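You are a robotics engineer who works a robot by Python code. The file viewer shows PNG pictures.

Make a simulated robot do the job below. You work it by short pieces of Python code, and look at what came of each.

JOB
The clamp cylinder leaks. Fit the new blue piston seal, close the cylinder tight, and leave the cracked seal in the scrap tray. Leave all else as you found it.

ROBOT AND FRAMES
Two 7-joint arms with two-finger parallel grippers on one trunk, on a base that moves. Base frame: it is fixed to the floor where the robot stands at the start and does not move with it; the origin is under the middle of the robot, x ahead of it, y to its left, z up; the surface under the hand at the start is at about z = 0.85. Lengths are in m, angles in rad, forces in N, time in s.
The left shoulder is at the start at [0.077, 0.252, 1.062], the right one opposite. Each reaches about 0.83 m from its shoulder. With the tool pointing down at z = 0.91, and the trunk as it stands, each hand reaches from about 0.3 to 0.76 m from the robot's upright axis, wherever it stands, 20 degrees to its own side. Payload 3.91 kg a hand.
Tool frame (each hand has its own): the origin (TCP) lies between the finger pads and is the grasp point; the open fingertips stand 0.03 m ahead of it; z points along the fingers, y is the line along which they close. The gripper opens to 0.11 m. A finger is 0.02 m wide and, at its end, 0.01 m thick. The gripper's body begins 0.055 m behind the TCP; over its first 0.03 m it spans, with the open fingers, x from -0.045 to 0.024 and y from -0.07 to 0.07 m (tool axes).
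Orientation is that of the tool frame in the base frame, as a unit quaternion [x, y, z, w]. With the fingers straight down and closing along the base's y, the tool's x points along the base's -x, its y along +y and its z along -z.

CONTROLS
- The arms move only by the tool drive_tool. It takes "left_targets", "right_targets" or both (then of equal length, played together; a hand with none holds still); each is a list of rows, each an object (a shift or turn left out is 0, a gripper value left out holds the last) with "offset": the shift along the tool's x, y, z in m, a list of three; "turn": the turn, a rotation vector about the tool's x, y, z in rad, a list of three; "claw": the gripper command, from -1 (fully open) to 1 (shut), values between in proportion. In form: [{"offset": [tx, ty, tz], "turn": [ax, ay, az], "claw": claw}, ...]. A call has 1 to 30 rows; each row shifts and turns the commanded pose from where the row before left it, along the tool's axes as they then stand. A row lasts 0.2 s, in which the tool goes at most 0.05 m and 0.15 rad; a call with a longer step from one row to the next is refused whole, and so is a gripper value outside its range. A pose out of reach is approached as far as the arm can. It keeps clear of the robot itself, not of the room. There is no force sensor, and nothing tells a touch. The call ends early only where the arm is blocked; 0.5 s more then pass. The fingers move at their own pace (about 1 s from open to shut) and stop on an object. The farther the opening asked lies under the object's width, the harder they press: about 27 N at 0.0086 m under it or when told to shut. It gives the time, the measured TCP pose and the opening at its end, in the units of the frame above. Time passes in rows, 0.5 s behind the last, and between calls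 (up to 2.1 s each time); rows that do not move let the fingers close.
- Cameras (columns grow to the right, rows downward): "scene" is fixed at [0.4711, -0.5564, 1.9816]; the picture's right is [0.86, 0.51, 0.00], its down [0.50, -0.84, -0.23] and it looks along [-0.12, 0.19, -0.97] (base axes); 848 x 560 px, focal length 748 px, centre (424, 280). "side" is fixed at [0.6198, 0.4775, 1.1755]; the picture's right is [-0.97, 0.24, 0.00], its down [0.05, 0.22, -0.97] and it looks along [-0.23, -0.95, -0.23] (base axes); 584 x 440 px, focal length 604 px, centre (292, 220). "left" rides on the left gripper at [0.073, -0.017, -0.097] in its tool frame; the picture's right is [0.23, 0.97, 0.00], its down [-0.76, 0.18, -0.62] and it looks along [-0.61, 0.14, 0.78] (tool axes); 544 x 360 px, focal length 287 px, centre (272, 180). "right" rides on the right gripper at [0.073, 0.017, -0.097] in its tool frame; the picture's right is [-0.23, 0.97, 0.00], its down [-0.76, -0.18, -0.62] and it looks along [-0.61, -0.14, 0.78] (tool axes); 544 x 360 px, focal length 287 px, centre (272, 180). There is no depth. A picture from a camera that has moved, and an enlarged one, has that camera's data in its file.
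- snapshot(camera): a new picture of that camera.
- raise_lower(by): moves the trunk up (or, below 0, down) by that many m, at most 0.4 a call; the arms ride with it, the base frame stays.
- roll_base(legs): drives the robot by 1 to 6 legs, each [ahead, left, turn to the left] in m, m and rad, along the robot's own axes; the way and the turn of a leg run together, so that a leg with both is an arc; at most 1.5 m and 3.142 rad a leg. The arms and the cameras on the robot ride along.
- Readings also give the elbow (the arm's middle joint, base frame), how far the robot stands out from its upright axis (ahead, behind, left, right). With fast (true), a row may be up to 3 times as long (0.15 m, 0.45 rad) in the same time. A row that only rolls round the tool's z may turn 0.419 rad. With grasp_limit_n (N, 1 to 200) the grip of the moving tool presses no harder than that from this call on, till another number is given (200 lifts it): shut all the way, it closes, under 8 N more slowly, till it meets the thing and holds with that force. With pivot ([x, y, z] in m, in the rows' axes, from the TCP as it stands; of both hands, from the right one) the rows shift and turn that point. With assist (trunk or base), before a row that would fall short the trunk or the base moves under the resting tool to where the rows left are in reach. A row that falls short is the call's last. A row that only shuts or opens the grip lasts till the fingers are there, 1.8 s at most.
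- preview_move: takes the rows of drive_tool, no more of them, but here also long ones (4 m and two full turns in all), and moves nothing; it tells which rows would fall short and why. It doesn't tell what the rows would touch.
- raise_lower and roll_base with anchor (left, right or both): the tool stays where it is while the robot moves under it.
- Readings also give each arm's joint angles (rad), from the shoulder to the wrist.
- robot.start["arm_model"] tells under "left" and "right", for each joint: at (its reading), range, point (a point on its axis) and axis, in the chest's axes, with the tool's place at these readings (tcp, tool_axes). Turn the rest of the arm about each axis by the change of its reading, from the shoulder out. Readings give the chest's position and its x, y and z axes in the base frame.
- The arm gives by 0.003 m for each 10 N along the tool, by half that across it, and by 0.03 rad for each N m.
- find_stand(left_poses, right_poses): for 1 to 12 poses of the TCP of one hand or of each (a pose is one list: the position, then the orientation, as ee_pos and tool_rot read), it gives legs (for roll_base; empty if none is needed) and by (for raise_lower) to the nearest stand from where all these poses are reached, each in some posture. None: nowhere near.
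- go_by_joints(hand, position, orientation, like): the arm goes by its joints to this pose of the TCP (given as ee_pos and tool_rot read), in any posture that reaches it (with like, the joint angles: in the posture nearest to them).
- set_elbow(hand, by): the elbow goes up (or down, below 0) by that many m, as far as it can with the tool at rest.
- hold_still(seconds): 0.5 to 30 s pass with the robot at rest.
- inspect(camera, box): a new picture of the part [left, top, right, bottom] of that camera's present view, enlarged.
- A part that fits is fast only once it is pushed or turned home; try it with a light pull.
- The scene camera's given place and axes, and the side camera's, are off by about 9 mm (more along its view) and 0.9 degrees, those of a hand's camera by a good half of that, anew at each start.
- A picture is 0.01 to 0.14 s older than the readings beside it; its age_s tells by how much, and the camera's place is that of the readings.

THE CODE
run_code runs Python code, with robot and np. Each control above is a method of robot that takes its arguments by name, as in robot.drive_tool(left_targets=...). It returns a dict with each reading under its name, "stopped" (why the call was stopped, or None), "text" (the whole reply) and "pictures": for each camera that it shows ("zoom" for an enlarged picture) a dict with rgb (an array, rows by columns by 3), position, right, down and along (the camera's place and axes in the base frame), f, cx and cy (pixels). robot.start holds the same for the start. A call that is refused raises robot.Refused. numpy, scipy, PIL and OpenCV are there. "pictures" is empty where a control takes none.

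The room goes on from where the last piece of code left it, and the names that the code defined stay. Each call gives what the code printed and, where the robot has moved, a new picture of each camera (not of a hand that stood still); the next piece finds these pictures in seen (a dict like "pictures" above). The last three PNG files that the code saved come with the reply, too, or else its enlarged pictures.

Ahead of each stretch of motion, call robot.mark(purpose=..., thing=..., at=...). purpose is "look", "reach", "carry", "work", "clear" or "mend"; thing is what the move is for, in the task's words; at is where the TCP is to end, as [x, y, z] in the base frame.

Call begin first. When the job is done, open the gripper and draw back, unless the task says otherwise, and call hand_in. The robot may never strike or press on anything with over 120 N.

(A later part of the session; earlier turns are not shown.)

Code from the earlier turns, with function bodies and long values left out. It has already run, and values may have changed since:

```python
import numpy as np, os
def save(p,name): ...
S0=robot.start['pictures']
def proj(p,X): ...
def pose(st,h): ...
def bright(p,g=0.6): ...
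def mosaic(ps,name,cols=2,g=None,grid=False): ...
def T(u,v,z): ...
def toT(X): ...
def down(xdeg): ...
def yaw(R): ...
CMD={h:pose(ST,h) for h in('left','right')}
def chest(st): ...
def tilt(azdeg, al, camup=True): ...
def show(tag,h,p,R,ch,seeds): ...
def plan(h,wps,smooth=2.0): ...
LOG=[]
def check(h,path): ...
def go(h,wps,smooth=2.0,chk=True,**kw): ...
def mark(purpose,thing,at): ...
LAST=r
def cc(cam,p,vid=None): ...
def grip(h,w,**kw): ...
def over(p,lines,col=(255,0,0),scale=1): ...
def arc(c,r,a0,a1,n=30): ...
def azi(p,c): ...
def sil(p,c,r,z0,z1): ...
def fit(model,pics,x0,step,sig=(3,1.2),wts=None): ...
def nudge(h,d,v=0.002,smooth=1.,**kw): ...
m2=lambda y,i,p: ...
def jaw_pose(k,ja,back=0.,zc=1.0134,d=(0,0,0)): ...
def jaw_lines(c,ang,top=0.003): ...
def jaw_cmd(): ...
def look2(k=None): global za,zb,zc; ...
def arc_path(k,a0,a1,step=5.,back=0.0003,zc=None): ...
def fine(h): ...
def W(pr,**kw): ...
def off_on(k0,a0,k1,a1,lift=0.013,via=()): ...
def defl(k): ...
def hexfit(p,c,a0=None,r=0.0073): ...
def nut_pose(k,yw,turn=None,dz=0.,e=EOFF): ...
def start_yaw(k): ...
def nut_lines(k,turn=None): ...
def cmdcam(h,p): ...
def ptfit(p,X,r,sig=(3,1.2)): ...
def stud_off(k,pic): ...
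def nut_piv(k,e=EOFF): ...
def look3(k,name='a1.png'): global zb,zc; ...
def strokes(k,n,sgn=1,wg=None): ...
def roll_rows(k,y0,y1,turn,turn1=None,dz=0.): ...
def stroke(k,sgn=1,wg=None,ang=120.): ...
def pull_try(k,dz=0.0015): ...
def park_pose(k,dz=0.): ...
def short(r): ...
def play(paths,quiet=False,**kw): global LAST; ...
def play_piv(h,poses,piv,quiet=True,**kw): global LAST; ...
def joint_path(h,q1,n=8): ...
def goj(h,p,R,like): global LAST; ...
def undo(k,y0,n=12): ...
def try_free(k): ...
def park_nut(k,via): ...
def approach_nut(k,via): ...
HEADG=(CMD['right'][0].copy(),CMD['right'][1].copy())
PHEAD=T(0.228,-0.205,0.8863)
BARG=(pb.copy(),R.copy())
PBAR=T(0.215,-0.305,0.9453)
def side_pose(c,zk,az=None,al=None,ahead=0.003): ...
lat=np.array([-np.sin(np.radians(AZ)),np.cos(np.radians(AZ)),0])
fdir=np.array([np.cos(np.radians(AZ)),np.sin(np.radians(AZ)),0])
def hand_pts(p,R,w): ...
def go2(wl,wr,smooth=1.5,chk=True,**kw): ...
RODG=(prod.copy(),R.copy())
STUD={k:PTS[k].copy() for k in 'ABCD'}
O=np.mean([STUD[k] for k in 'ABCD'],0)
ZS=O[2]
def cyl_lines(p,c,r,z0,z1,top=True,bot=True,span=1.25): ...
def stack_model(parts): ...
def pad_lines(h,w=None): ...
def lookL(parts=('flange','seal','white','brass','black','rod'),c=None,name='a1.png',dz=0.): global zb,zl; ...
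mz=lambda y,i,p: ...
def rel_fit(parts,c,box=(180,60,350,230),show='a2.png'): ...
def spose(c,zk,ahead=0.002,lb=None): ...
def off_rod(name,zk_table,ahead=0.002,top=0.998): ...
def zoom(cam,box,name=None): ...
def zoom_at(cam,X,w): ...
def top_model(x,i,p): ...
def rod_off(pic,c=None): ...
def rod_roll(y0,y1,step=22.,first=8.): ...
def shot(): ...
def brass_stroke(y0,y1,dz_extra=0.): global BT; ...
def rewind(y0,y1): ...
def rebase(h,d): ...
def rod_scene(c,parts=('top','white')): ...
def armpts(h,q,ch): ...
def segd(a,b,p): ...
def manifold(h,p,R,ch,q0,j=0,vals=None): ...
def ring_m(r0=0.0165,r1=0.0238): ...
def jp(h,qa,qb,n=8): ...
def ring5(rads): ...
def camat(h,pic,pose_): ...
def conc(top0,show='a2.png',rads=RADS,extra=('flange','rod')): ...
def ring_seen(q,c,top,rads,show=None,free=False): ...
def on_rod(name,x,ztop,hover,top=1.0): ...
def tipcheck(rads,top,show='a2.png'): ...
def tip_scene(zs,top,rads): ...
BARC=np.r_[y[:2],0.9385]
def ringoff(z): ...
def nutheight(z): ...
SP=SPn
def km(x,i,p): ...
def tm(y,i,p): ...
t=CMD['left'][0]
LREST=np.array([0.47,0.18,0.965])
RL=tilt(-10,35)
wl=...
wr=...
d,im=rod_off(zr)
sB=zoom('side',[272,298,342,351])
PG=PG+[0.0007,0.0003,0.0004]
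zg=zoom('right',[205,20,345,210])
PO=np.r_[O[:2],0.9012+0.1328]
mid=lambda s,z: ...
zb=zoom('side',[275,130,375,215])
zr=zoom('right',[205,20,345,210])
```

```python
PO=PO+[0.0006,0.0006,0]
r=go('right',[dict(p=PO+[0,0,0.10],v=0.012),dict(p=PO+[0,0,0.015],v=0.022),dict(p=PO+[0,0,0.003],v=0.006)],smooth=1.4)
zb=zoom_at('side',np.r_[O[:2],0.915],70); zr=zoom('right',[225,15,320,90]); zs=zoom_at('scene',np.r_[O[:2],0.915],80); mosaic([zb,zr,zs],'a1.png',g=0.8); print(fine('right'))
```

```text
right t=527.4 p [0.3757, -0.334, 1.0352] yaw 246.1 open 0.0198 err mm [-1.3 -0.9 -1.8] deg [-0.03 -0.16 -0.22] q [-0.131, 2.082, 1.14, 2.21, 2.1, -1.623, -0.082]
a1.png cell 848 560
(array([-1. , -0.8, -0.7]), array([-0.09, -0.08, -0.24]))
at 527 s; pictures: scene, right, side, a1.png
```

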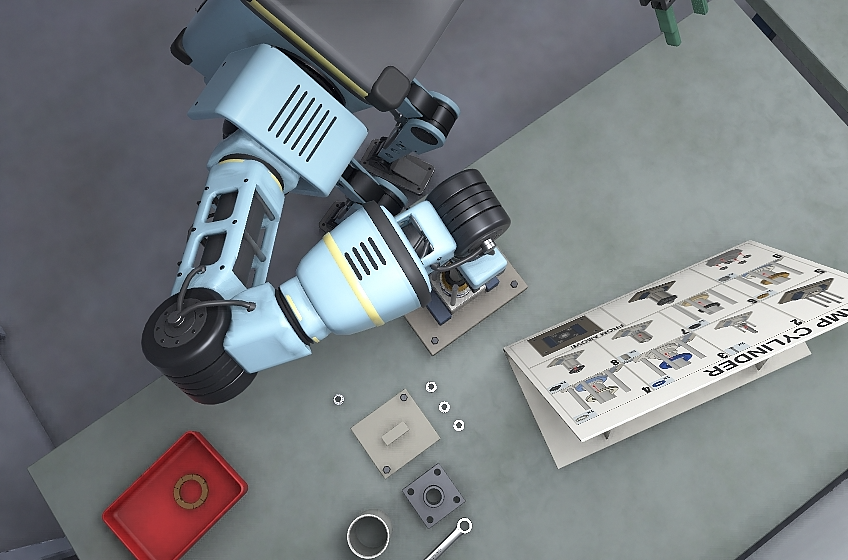

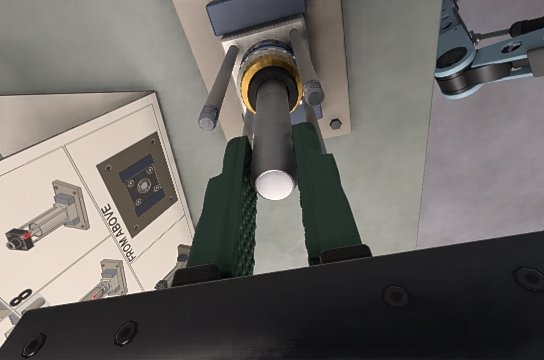

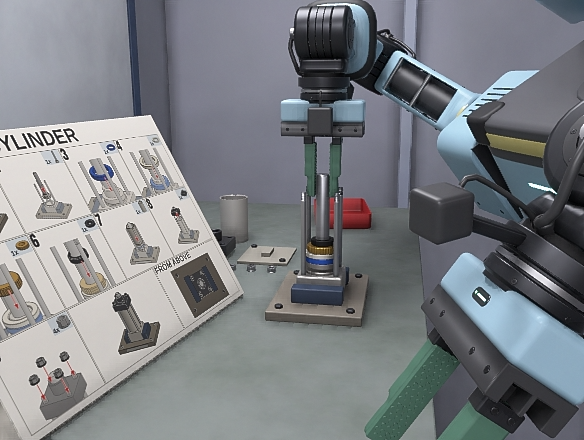

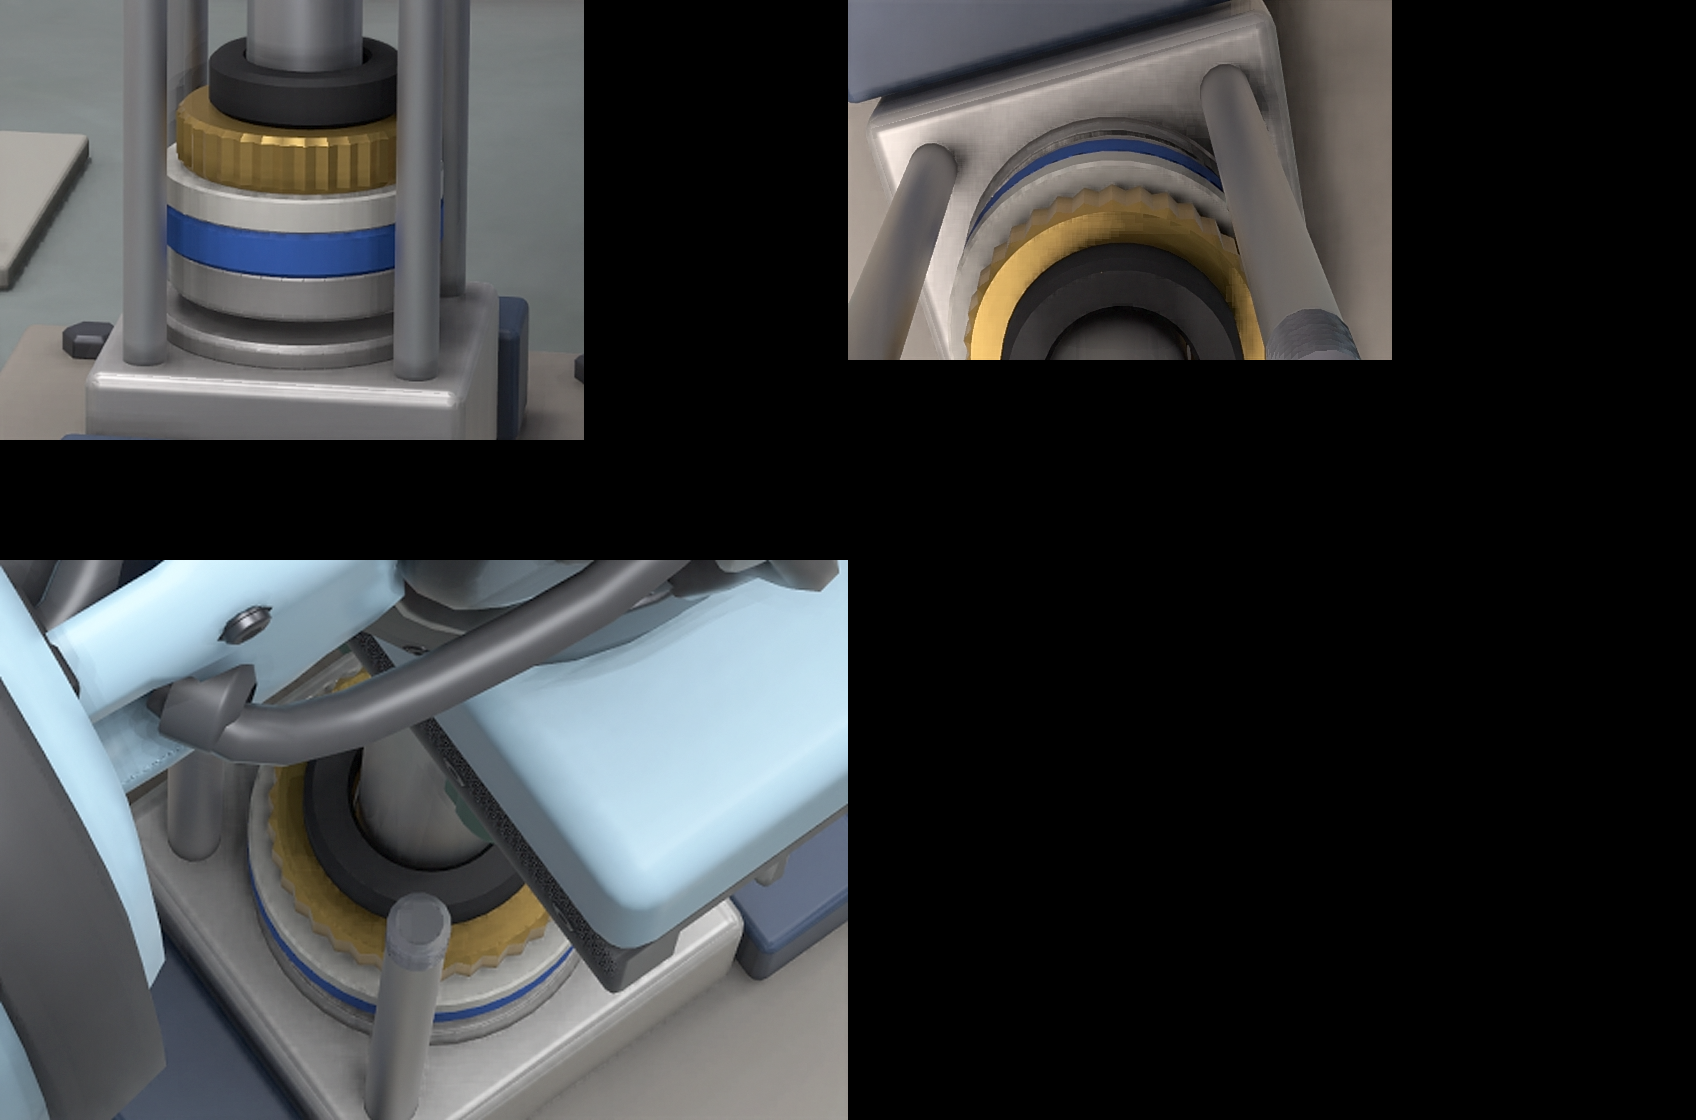

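```python
ps=cc('side',zb); pc=cc('scene',zs); pr_=cmdcam('right',zr); ZSP=0.9012
def pm(x,i,p):
    a=azi(p,x)
    if i==0: return [arc(x+[0,0,0.0157],0.0246,a-0.6,a+0.6),arc(x+[0,0,0.0002],0.023,a-1.0,a+0.65),arc(x+[0,0,0.0213],0.0246,a-1.0,a+0.6)]+sil(p,x,0.01,x[2]+0.043,x[2]+0.05)
    if i==1: return [arc(x+[0,0,0.0157],0.0246,a-1.0,a-0.25),arc(x+[0,0,0.0157],0.0246,a+0.25,a+0.8),arc(x+[0,0,0.009],0.0247,a-1.0,a-0.25),arc(x+[0,0,0.009],0.0247,a+0.25,a+0.8),sil(p,x,0.0247,x[2]+0.01,x[2]+0.021)[1],arc(x+[0,0,0.0213],0.0246,a-1.9,a-0.9)]
    return [arc(x+[0,0,0.0157],0.0246,a-0.6,a+1.1),arc(x+[0,0,0.009],0.0247,a-0.6,a+1.0),arc(x+[0,0,0.0213],0.0246,a+0.9,a+1.8)]
def sm(x,i,p):
    a=azi(p,x)
    if i==0: return [arc(x+[0,0,-0.004],0.0246,a-1.0,a+0.6),arc(x+[0,0,-0.0006],0.0244,a-1.0,a+0.6)]
    if i==1: return [arc(x+[0,0,-0.004],0.0246,a-0.9,a-0.25),arc(x+[0,0,-0.004],0.0246,a+0.25,a+0.8)]
    return [arc(x+[0,0,-0.004],0.0246,a-0.6,a+0.9)]
P3=[ps,pc,pr_]
xp=fit(pm,P3[:2],np.r_[O[:2],ZSP+0.003],[0.0004]*3,sig=(2,1.2)); xs=fit(sm,P3[:2],np.r_[O[:2],ZSP],[0.0004]*3,sig=(2,1.2))
print('piston',np.round((xp-np.r_[O[:2],ZSP])*1000,2),'spigot',np.round((xs-np.r_[O[:2],ZSP])*1000,2))
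yp=fit(lambda y,i,p:pm(np.r_[y,xp[2]],2,p),[pr_],xp[:2],[0.0004]*2,sig=(2,1.2)); ys=fit(lambda y,i,p:sm(np.r_[y,xs[2]],2,p),[pr_],xs[:2],[0.0004]*2,sig=(2,1.2))
print('right cam',np.round((yp-O[:2])*1000,2),np.round((ys-O[:2])*1000,2))
mosaic([over(bright(ps,0.8),pm(xp,0,ps)+sm(xs,0,ps),scale=1.4),over(bright(pr_,0.8),pm(np.r_[yp,xp[2]],2,pr_)+sm(np.r_[ys,xs[2]],2,pr_),scale=1.5),over(bright(pc,0.8),pm(xp,1,pc)+sm(xs,1,pc))],'a1.png')
```

```text
piston [-0.75 -0.3   4.13] spigot [-0.15 -0.    0.53]
right cam [0.65 0.11] [1.05 0.49]
a1.png cell 848 616
at 527 s; pictures: a1.png
```

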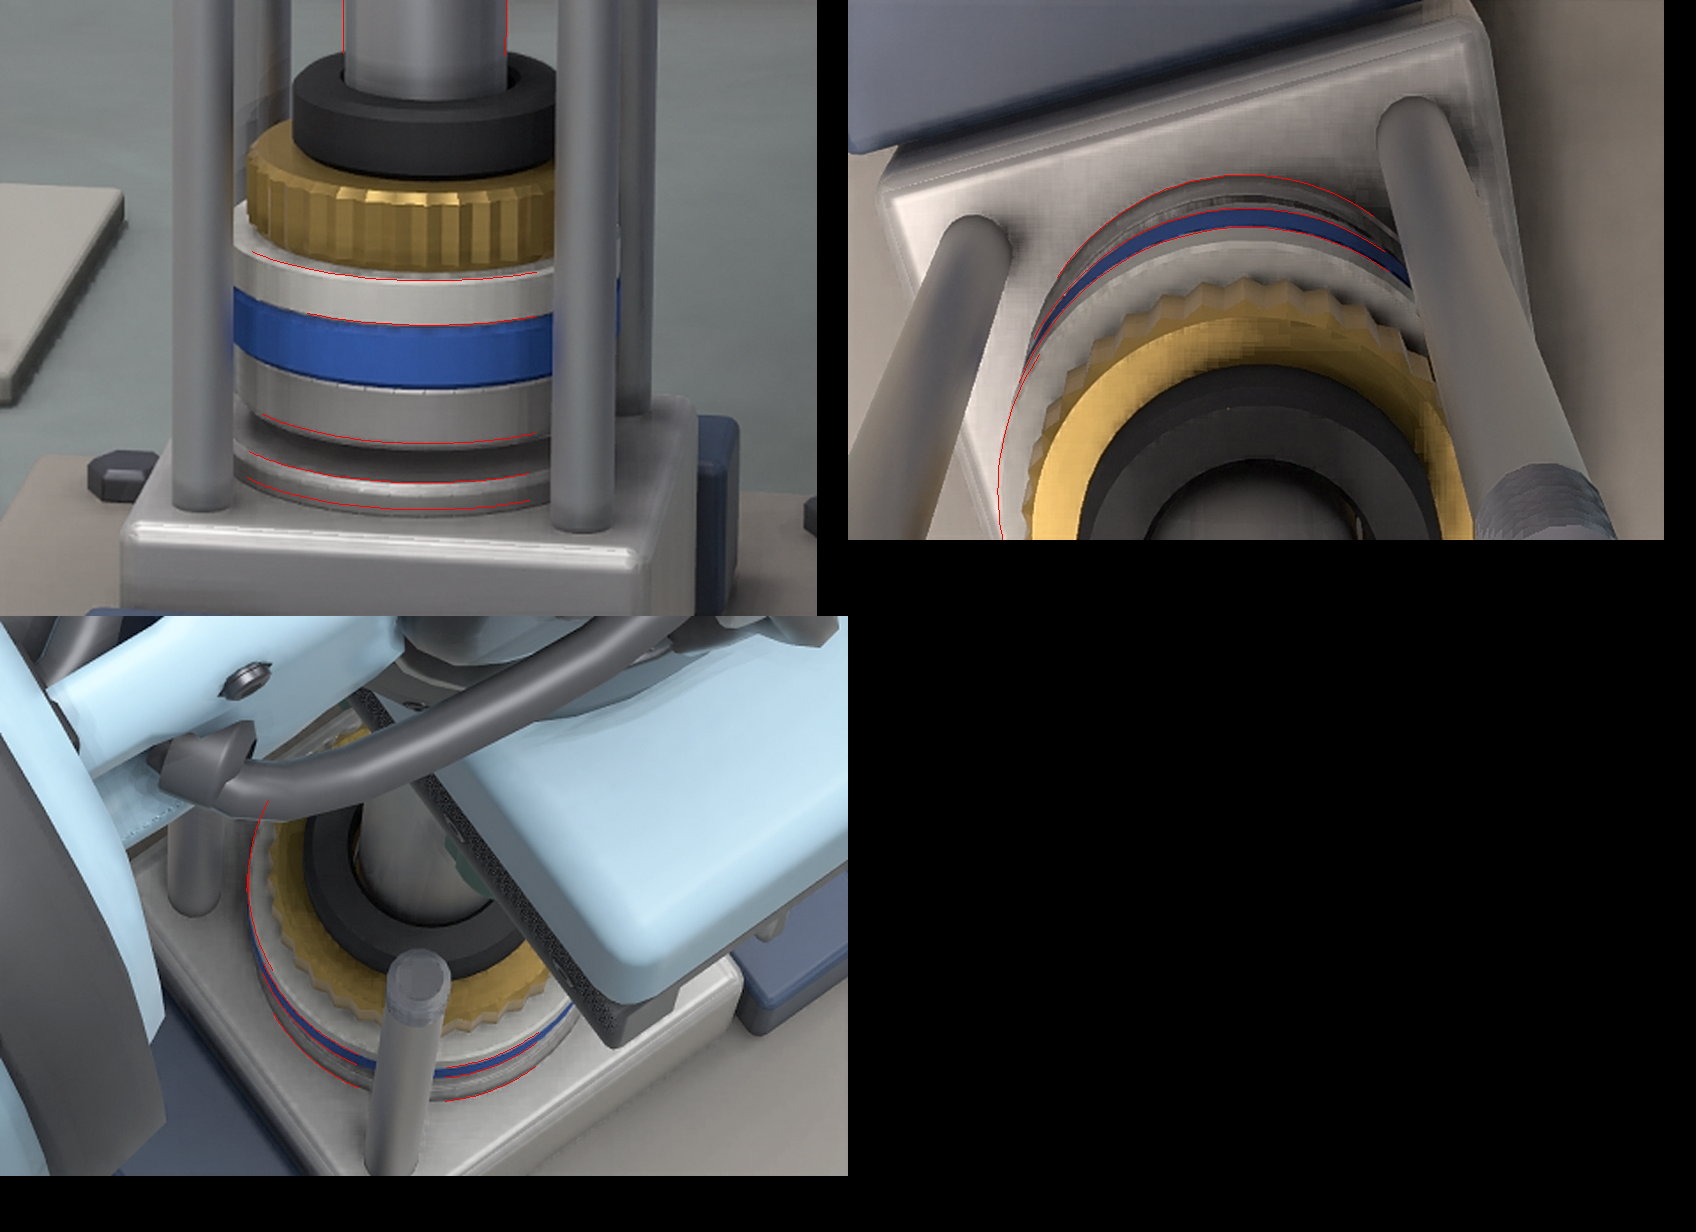

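```python
PO=PO+[0.0005,0.00035,0]
r=go('right',[dict(p=PO+[0,0,0.0015],v=0.0015),dict(p=PO-[0,0,0.0014],v=0.0015)],smooth=1.,chk=False); print(fine('right'))
mark('clear','piston',PO+[0,0,0.045])
r=grip('right',0.032)
zb=zoom_at('side',np.r_[O[:2],0.915],70); zs=zoom_at('scene',np.r_[O[:2],0.915],80); ps=cc('side',zb); pc=cc('scene',zs)
xp=fit(pm,[ps,pc],np.r_[O[:2],ZSP+0.0005],[0.0004]*3,sig=(2,1.2)); print('piston',np.round((xp-xs)*1000,2)); save(bright(zb,0.8),'a1.png')
last=None
for L in LOG:
    p=np.array(L['right_ee_pos'])
    for nm,P_ in(('PBAR',PBAR),('PHEAD',PHEAD),('BARG',BARG[0] if isinstance(BARG,tuple) else BARG),('HEADG',HEADG[0] if isinstance(HEADG,tuple) else HEADG)):
        if np.linalg.norm(p-P_)<0.004: print(nm,L['time_s'],p,'yaw %.1f'%yaw(pose(L,'right')[1]),L['right_opening'],L['right_joint angles'])
print(BARG,HEADG)
```

```text
right t=528.5 p [0.3763, -0.3328, 1.033] yaw 246.1 open 0.0198 err mm [-1.2 -0.   0.4] deg [-0.03 -0.16 -0.22] q [-0.138, 2.082, 1.134, 2.213, 2.091, -1.613, -0.082]
(array([-0.6,  0.1,  0.6]), array([-0.09, -0.1 , -0.23]))
right t=529.1 p [0.3776, -0.3328, 1.0321] yaw 246.1 open 0.0318 err mm [ 0.1 -0.  -0.5] deg [-0.03 -0.16 -0.22] q [-0.138, 2.082, 1.131, 2.213, 2.087, -1.611, -0.082]
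piston [ 0.27  0.21 -0.24]
HEADG 276.8 [ 0.3775 -0.3327  1.0179] yaw 156.2 0.0819 [-0.073, 2.093, 1.011, 2.238, 2.079, -1.539, 1.466]
HEADG 277.8 [ 0.3775 -0.3327  1.0177] yaw 156.2 0.0646 [-0.073, 2.093, 1.011, 2.239, 2.079, -1.539, 1.466]
PHEAD 284.2 [ 0.5008 -0.6135  0.8868] yaw 156.2 0.0646 [-0.422, 1.899, 0.833, 1.442, 1.773, -1.422, 0.531]
PHEAD 284.7 [ 0.5012 -0.6139  0.8868] yaw 156.2 0.0786 [-0.422, 1.901, 0.833, 1.44, 1.775, -1.421, 0.527]
BARG 288.4 [ 0.3777 -0.3341  0.9915] yaw 156.2 0.0731 [-0.133, 2.073, 0.998, 2.274, 2.009, -1.497, 1.487]
BARG 289.5 [ 0.3771 -0.3336  0.9921] yaw 156.2 0.0549 [-0.129, 2.075, 0.998, 2.278, 2.012, -1.499, 1.489]
PBAR 296.6 [ 0.4493 -0.6989  0.9461] yaw 156.2 0.0549 [0.082, 1.854, 0.387, 1.321, 1.838, -1.531, 0.279]
PBAR 297.1 [ 0.4486 -0.6992  0.9449] yaw 156.2 0.0676 [0.087, 1.848, 0.386, 1.325, 1.833, -1.531, 0.279]
(array([ 0.3757711 , -0.33353469,  0.9925    ]), array([[-0.91566259,  0.40194778, -0.        ],
       [ 0.40194778,  0.91566259, -0.        ],
       [ 0.        , -0.        , -1.        ]])) (array([ 0.37631965, -0.33377777,  1.0175    ]), array([[-0.91566259,  0.40194778,  0.        ],
       [ 0.40194778,  0.91566259,  0.        ],
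       [ 0.        ,  0.        , -1.        ]]))
at 529 s; pictures: scene, right, side, a1.png
```

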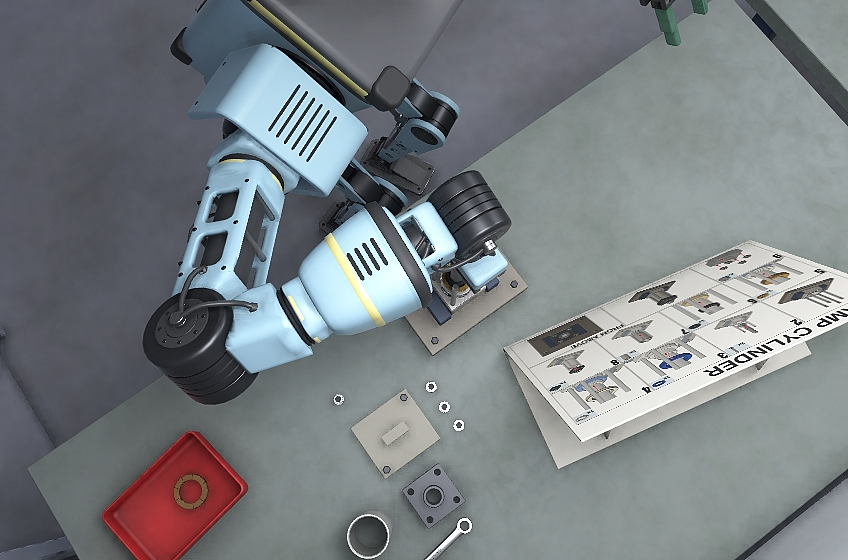

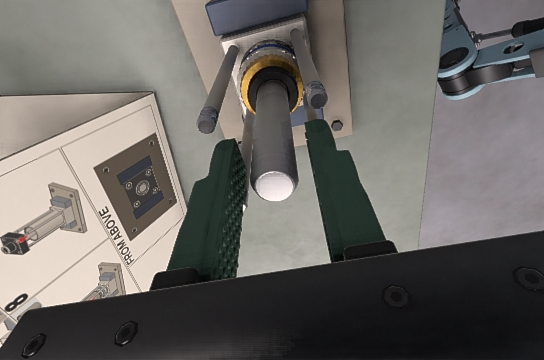

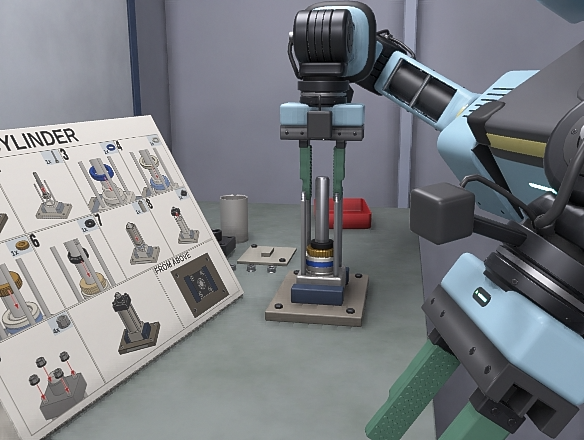

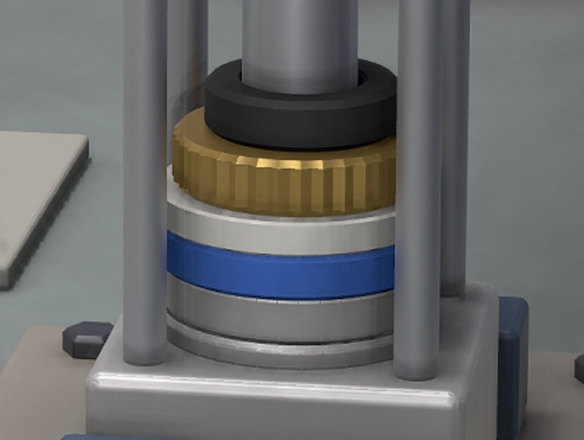

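```python
R=down(156.3); t=CMD['right'][0]; pbar=PBAR.copy()
mark('reach','barrel',pbar)
r=go('right',[dict(p=t+[0,0,0.02],v=0.012),dict(p=t+[0,0,0.05],v=0.025),dict(p=T(0.06,-0.1,1.08),R=down(205),w=0.05),dict(p=pbar+[0,0.015,0.075],R=R,w=0.07),dict(p=pbar+[0,0,0.05],v=0.025),dict(p=pbar+[0,0,0.028],v=0.012)],smooth=1.8)
ZB=0.9385
def bar_m(z): return lambda y,i,p:[arc(np.r_[y[:2],z],0.0265,0,6.283,60),arc(np.r_[y[:2],z],0.0279,0,6.283,60)]
zr=zoom('right',[180,70,380,220]); q=cmdcam('right',zr); y=fit(bar_m(ZB),[q],pbar[:2],[0.0007]*2); print('barrel seen',np.round((y-pbar[:2])*1000,2),fine('right'),np.round((BARC-pbar)*1000,1))
save(over(bright(q,0.8),bar_m(ZB)(y,0,q),scale=1.6),'a1.png')
```

```text
right t=533.2 p [0.4485, -0.6989, 0.9721] yaw 156.2 open 0.0696 err mm [-0.8  0.8 -1.2] deg [ 0.09 -0.14 -0.07] q [-0.152, 1.773, 0.833, 1.299, 1.693, -1.714, 0.293]
barrel seen [ 2.32 -2.06] (array([-1.6,  1.6, -1.4]), array([ 0.16, -0.06, -0.05])) [ 1.3 -1.  -6.8]
at 533 s; pictures: scene, right, side, a1.png
```

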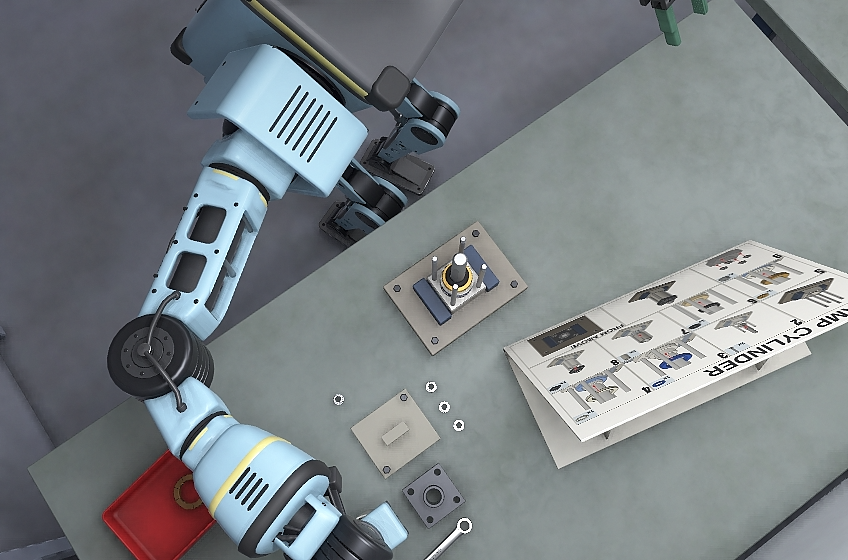

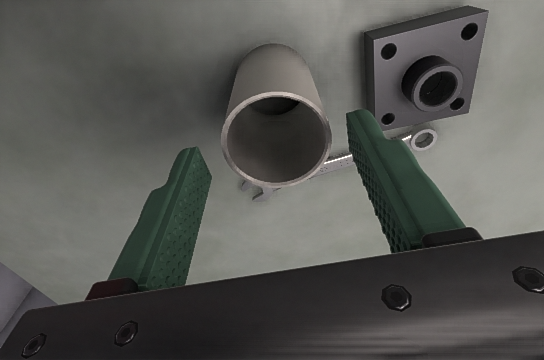

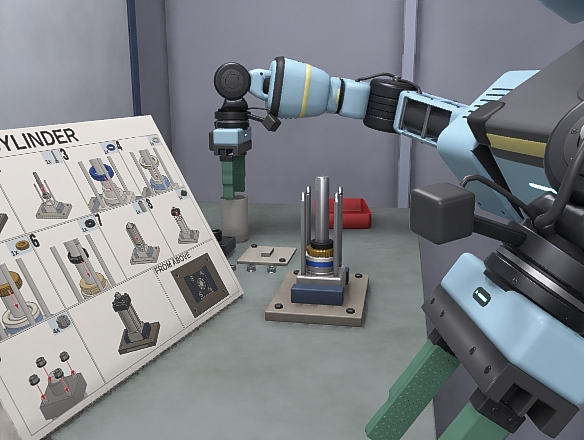

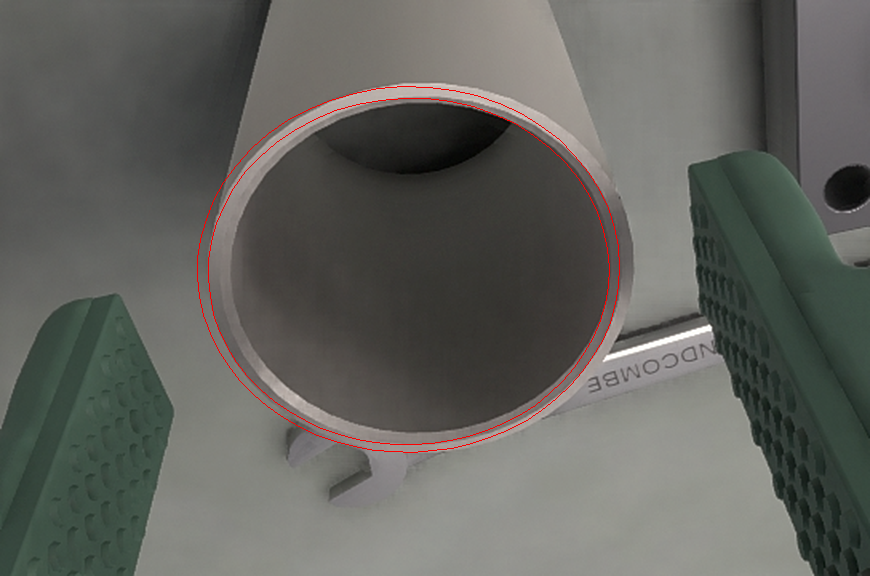

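```python
def bar3(x,i,p): return [arc(x,0.0265,0,6.283,60),arc(x,0.028,0,6.283,60),arc(x-[0,0,0.0015],0.025,0,6.283,60)]
x=fit(bar3,[q],np.r_[y+np.array([0.4,0.92])*0.0016,ZB],[0.0003]*3,sig=(1.5,1.0)); d=x-np.r_[pbar[:2],ZB]; print('barrel seen',np.round(d*1000,2))
save(over(bright(q,0.8),bar3(x,0,q),scale=1.6),'a1.png')
assert np.linalg.norm(d[:2]-[0.0027,-0.0006])<0.0015
pbar=pbar+np.r_[d[:2]*0.9,0.0005]
r=go('right',[dict(p=pbar+[0,0,0.018],w=0.066,v=0.008),dict(p=pbar,w=0.064,v=0.01)],smooth=1.2,quiet=True)
r=grip('right',0.042)
zr=zoom('right',[180,70,380,220]); q=cmdcam('right',zr); xb=fit(bar3,[q],np.r_[pbar[:2],x[2]],[0.0003]*3,sig=(2.5,1.5,1.0)); print('in hand',np.round((xb-pbar)*1000,2),fine('right')); save(over(bright(q,0.8),bar3(xb,0,q),scale=1.6),'a2.png')
```

```text
barrel seen [ 2.73 -0.36  1.02]
right t=535.6 p [0.4517, -0.6995, 0.9452] yaw 156.2 open 0.055 err mm [-0.1  0.6 -0.6] deg [ 0.11 -0.02 -0.07] q [-0.192, 1.763, 0.806, 1.312, 1.698, -1.646, 0.295]
in hand [ 0.18 -0.25 -6.22] (array([-1. ,  0.4, -0.9]), array([ 0.1 ,  0.03, -0.05]))
at 536 s; pictures: scene, right, side, a1.png, a2.png
```

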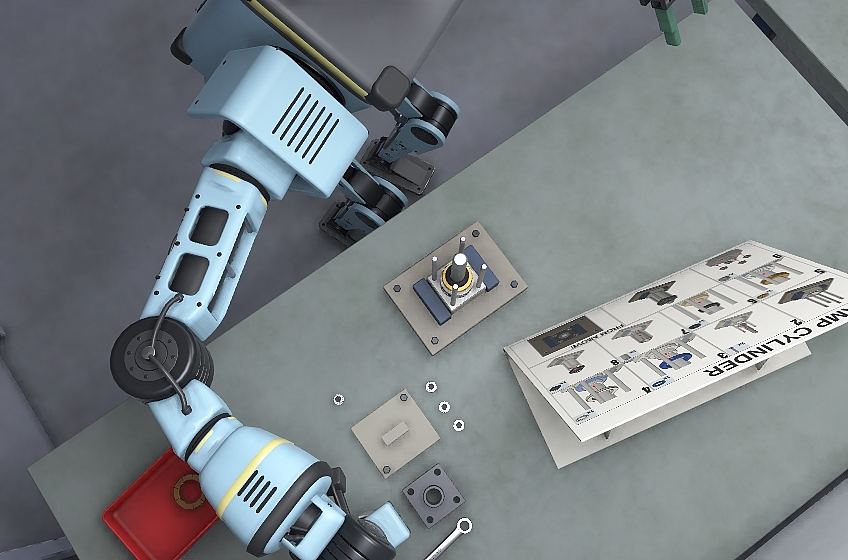

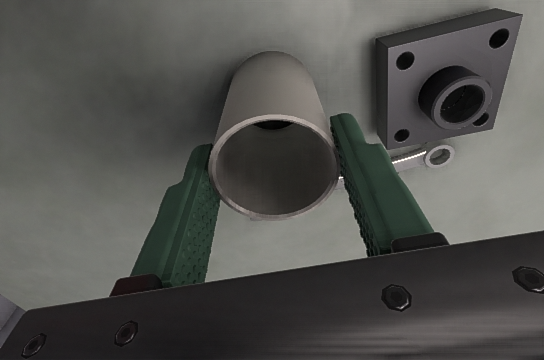

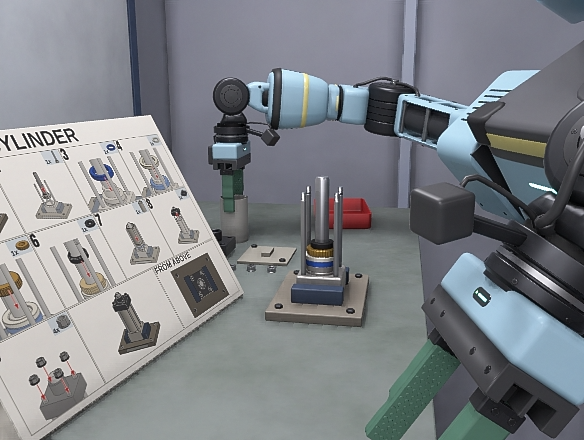

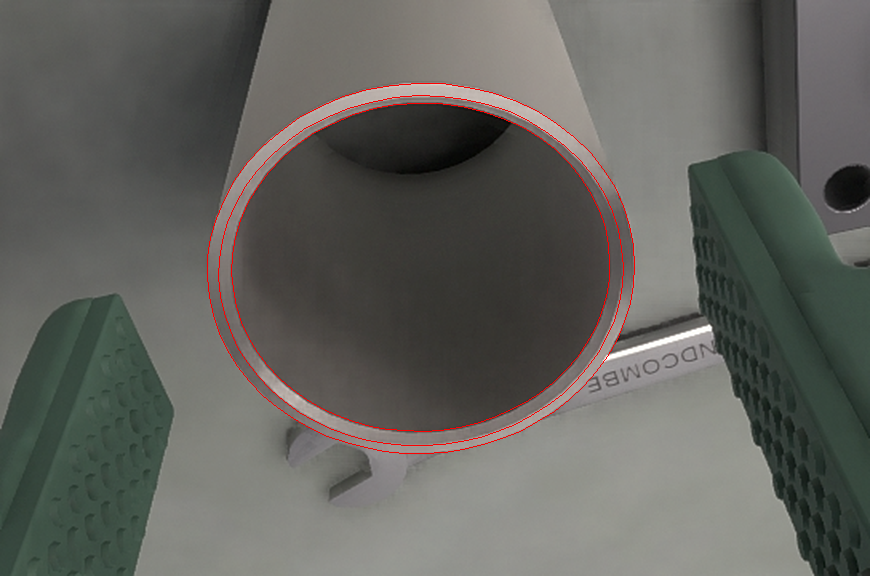

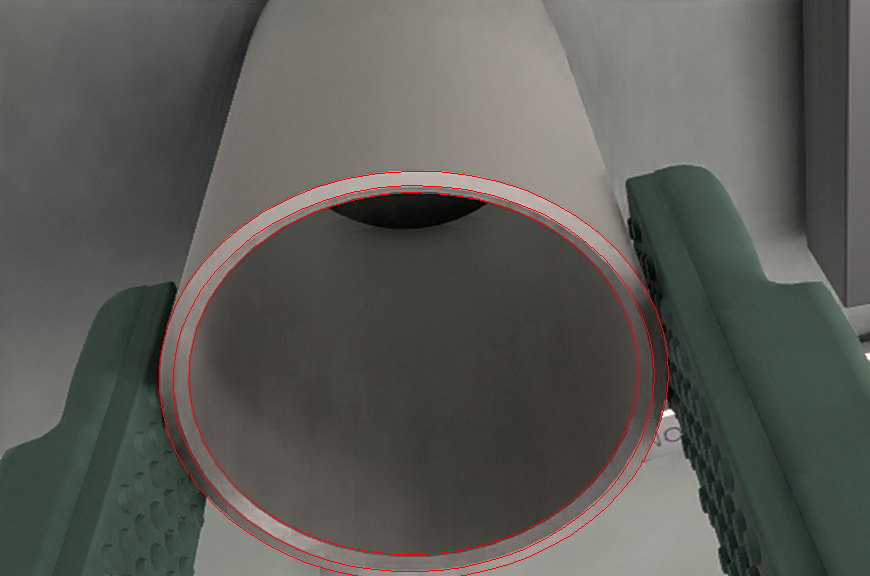

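```python
PBS=np.r_[O[:2]+np.array([0.0003,0.0005]),0.992]
mark('carry','barrel',PBS)
r=go('right',[dict(p=pbar+[0,0,0.015],v=0.01),dict(p=pbar+[0,0.005,0.07],v=0.035),dict(p=T(0.14,-0.19,1.11)),dict(p=T(0.055,-0.075,1.15)),dict(p=PBS+[0,-0.004,0.158],v=0.03),dict(p=PBS+[0,0,0.148],v=0.012),dict(p=PBS+[0,0,0.1235],v=0.008)],smooth=1.6)
zb=zoom('side',[285,160,360,216]); zr=zoom('right',[205,20,345,113]); zs=zoom_at('scene',np.r_[O[:2],1.02],80); mosaic([zb,zr,zs],'a1.png',g=0.8); print(fine('right'))
```

```text
right t=539.7 p [0.377, -0.3331, 1.114] yaw 156.2 open 0.0548 err mm [ 0.3  0.1 -1.5] deg [ 0.11 -0.02 -0.07] q [0.319, 2.295, 0.747, 2.046, 2.374, -1.559, 1.251]
a1.png cell 848 560
(array([-0.6,  0.4, -1.3]), array([ 0.14,  0.02, -0.  ]))
at 540 s; pictures: scene, right, side, a1.png
```

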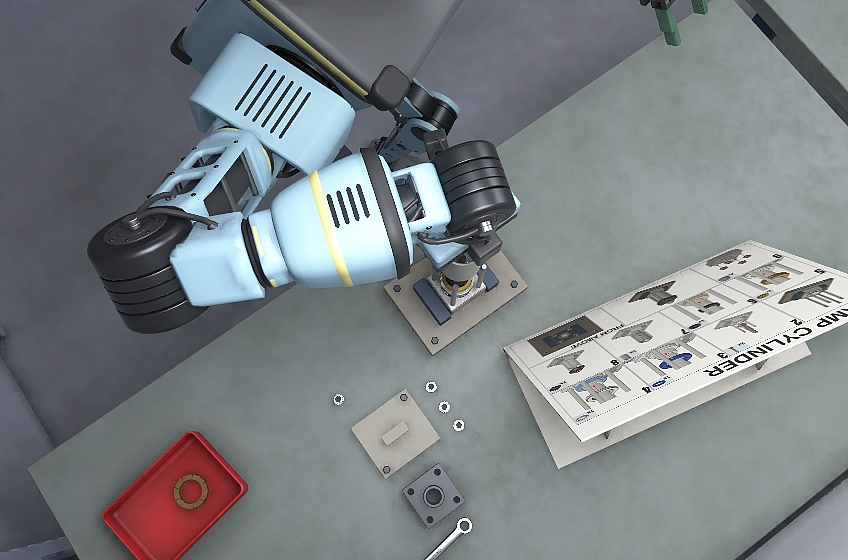

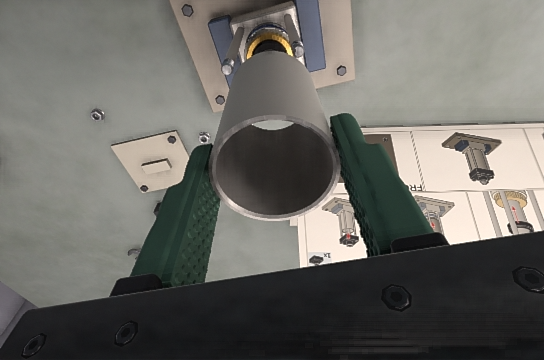

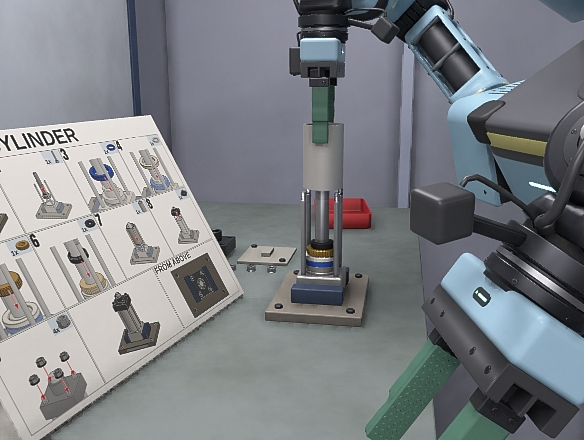

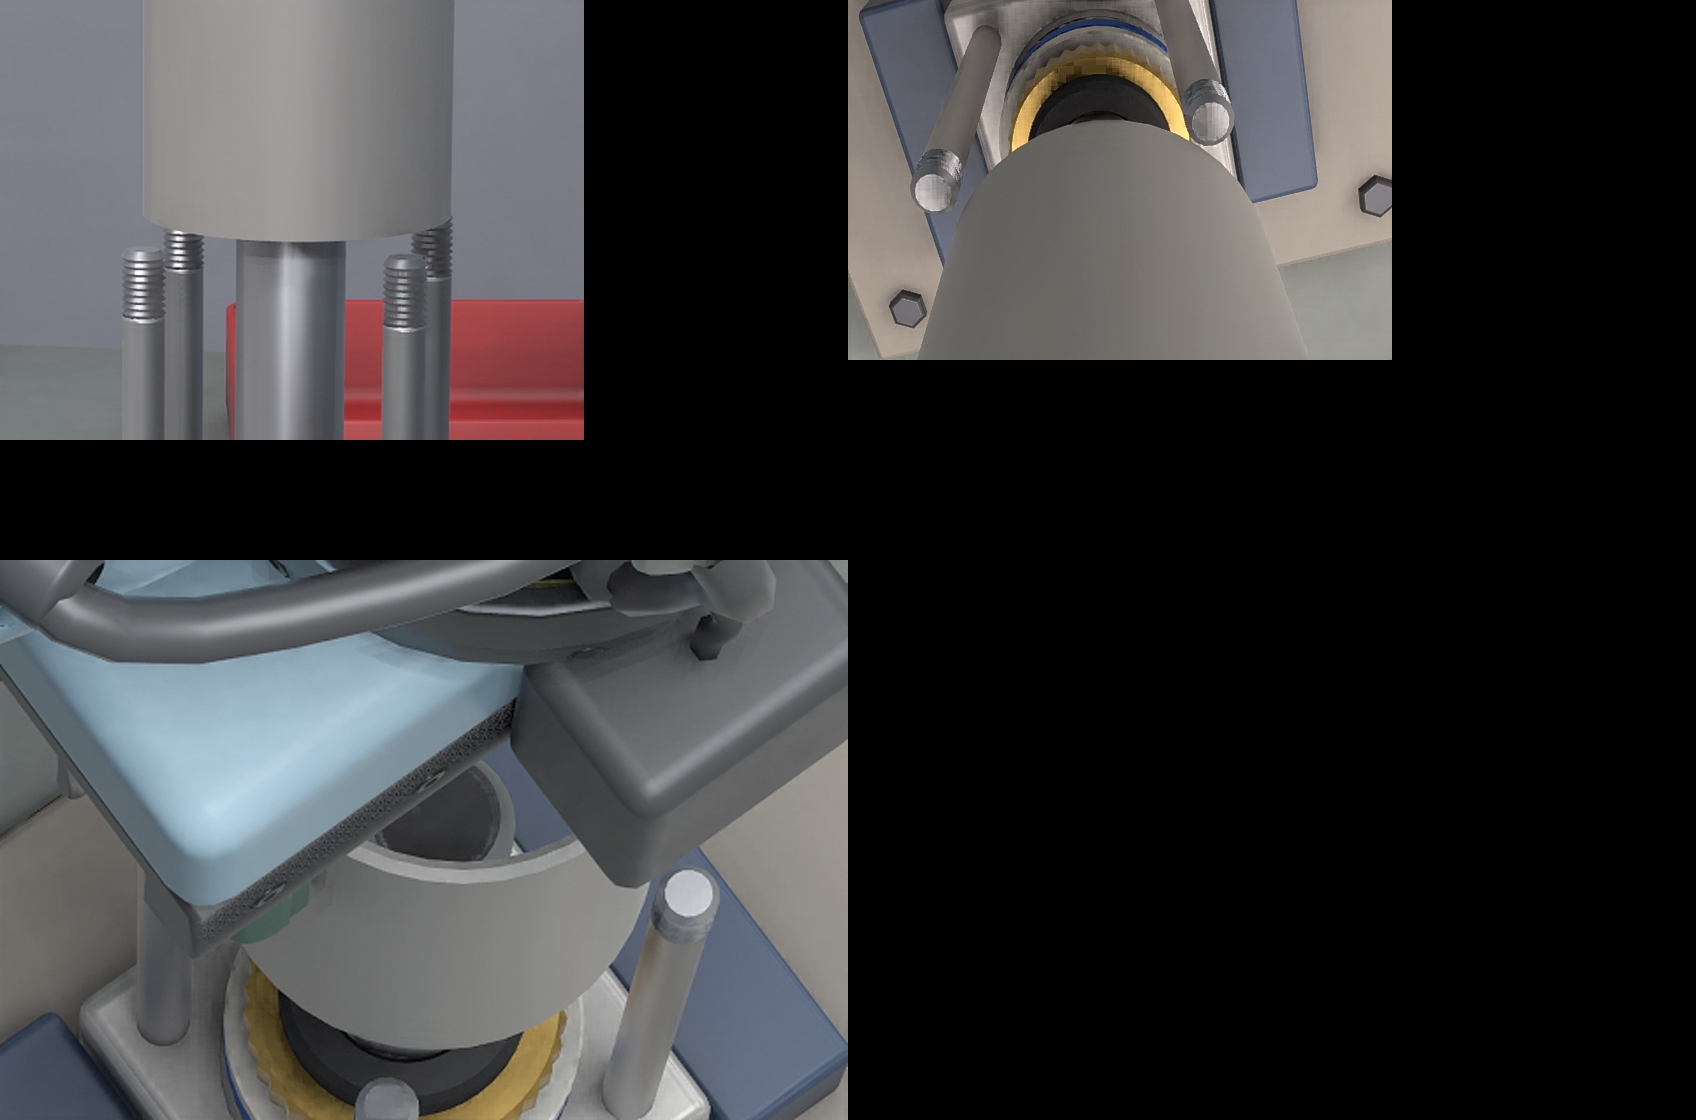

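```python
def bar_off(zb,zr,zs,zbot):
    ps=cc('side',zb); pr_=cmdcam('right',zr); pc=cc('scene',zs)
    def bm(x,i,p):
        a=azi(p,x)
        if i==0: return sil(p,x,0.028,x[2]+0.002,x[2]+0.025)+[arc(x,0.028,a-1.2,a+1.2)]
        if i==1: return [arc(x,0.028,a-0.9,a+0.9)]
        return [arc(x,0.028,a-1.1,a+1.1)]+sil(p,x,0.028,x[2]+0.005,x[2]+0.03)
    xb=fit(bm,[ps,pc],np.r_[O[:2]+[-0.0008,0.0003],zbot],[0.0004]*3,sig=(3,1.2))
    def st(y,i,p):
        L=[]
        for k in ('ABCD','BC','AD')[i]:
            c=np.r_[STUD[k][:2]+y,ZS]
            L+=sil(p,c,0.004,ZS-0.028,ZS-0.016) if i==0 else [arc(c,0.003,0,6.283)]
        return L
    ys=fit(st,[ps,pc],[0.,0.],[0.0003]*2,sig=(2,1.2))
    yb=fit(lambda y,i,p:bm(np.r_[y,xb[2]],2,p),[pr_],xb[:2],[0.0004]*2); yr=fit(lambda y,i,p:st(y,2,p),[pr_],[0.,0.],[0.0004]*2)
    d1=xb[:2]-O[:2]-ys; d2=yb-O[:2]-yr
    print('fixed cams',np.round(d1*1000,2),'bottom %.4f'%xb[2],'studs',np.round(ys*1000,2),' hand cam',np.round(d2*1000,2),'studs',np.round(yr*1000,2))
    mosaic([over(ps,bm(xb,0,ps)+st(ys,0,ps)),over(pr_,bm(np.r_[yb,xb[2]],2,pr_)+st(yr,2,pr_)),over(pc,bm(xb,1,pc)+st(ys,1,pc))],'a1.png'); return d1,d2
d1,d2=bar_off(zb,zr,zs,1.0203); print({k:np.round(toT(STUD[k]),4) for k in STUD})
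```

```text
fixed cams [-0.46  1.81] bottom 1.0206 studs [0.08 0.04]  hand cam [-0.42  1.67] studs [ 1.23 -1.55]
a1.png cell 848 560
{'A': array([-0.0234, -0.0232,  1.0171]), 'B': array([ 0.0232, -0.0233,  1.0171]), 'C': array([0.0235, 0.0231, 1.0171]), 'D': array([-0.0232,  0.0234,  1.0171])}
at 540 s; pictures: a1.png
```

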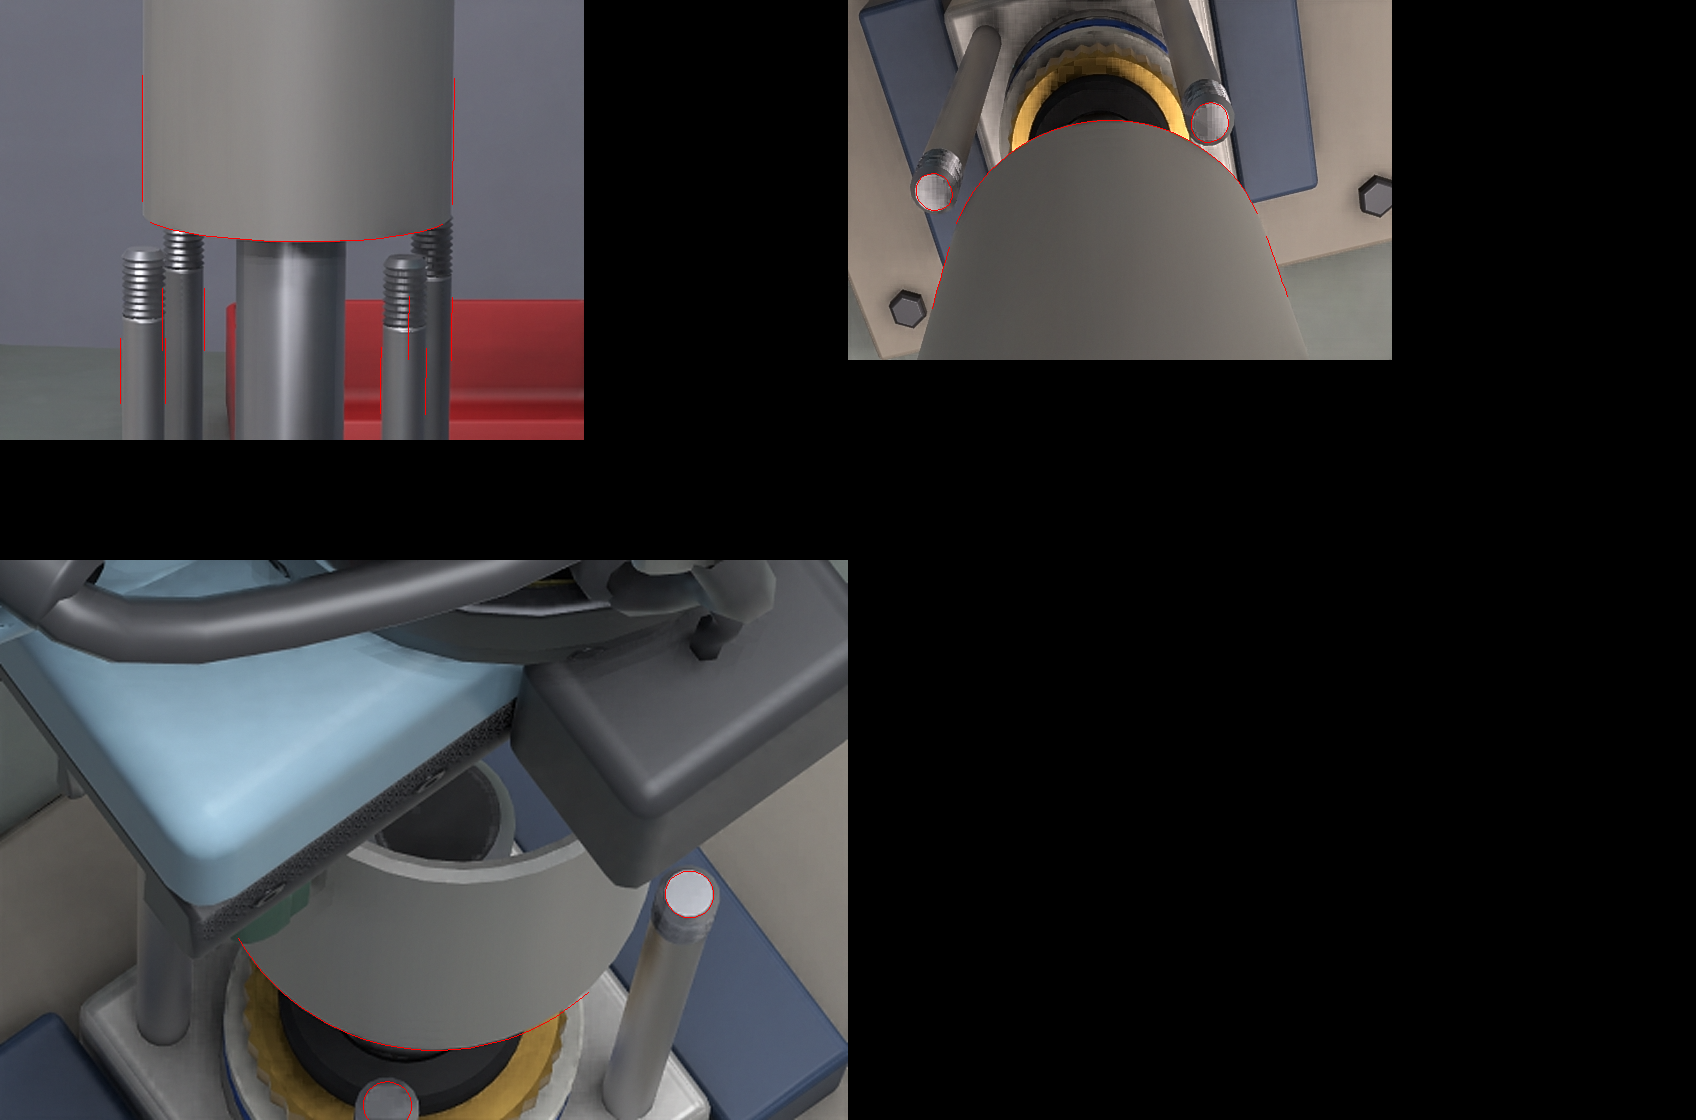

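```python
PBS=PBS+[0.00045,-0.0017,0]
r=go('right',[dict(p=PBS+[0,0,0.1215],v=0.0015),dict(p=PBS+[0,0,0.115],v=0.003),dict(p=PBS+[0,0,0.105],v=0.008),dict(p=PBS+[0,0,0.045],v=0.016),dict(p=PBS+[0,0,0.029],v=0.006)],smooth=1.2)
zb=zoom_at('side',np.r_[O[:2],0.915],70); zr=zoom('right',[215,20,335,100]); zs=zoom_at('scene',np.r_[O[:2],0.915],80); mosaic([zb,zr,zs],'a1.png',g=0.8); print(fine('right'))
```

```text
right t=542.6 p [0.3773, -0.3345, 1.0191] yaw 156.2 open 0.0548 err mm [ 0.1  0.4 -1.9] deg [ 0.11 -0.02 -0.07] q [0.211, 2.234, 0.654, 2.234, 2.189, -1.351, 1.339]
a1.png cell 848 560
(array([-0.4,  0.1, -1.4]), array([ 0.11,  0.02, -0.03]))
at 543 s; pictures: scene, right, side, a1.png
```

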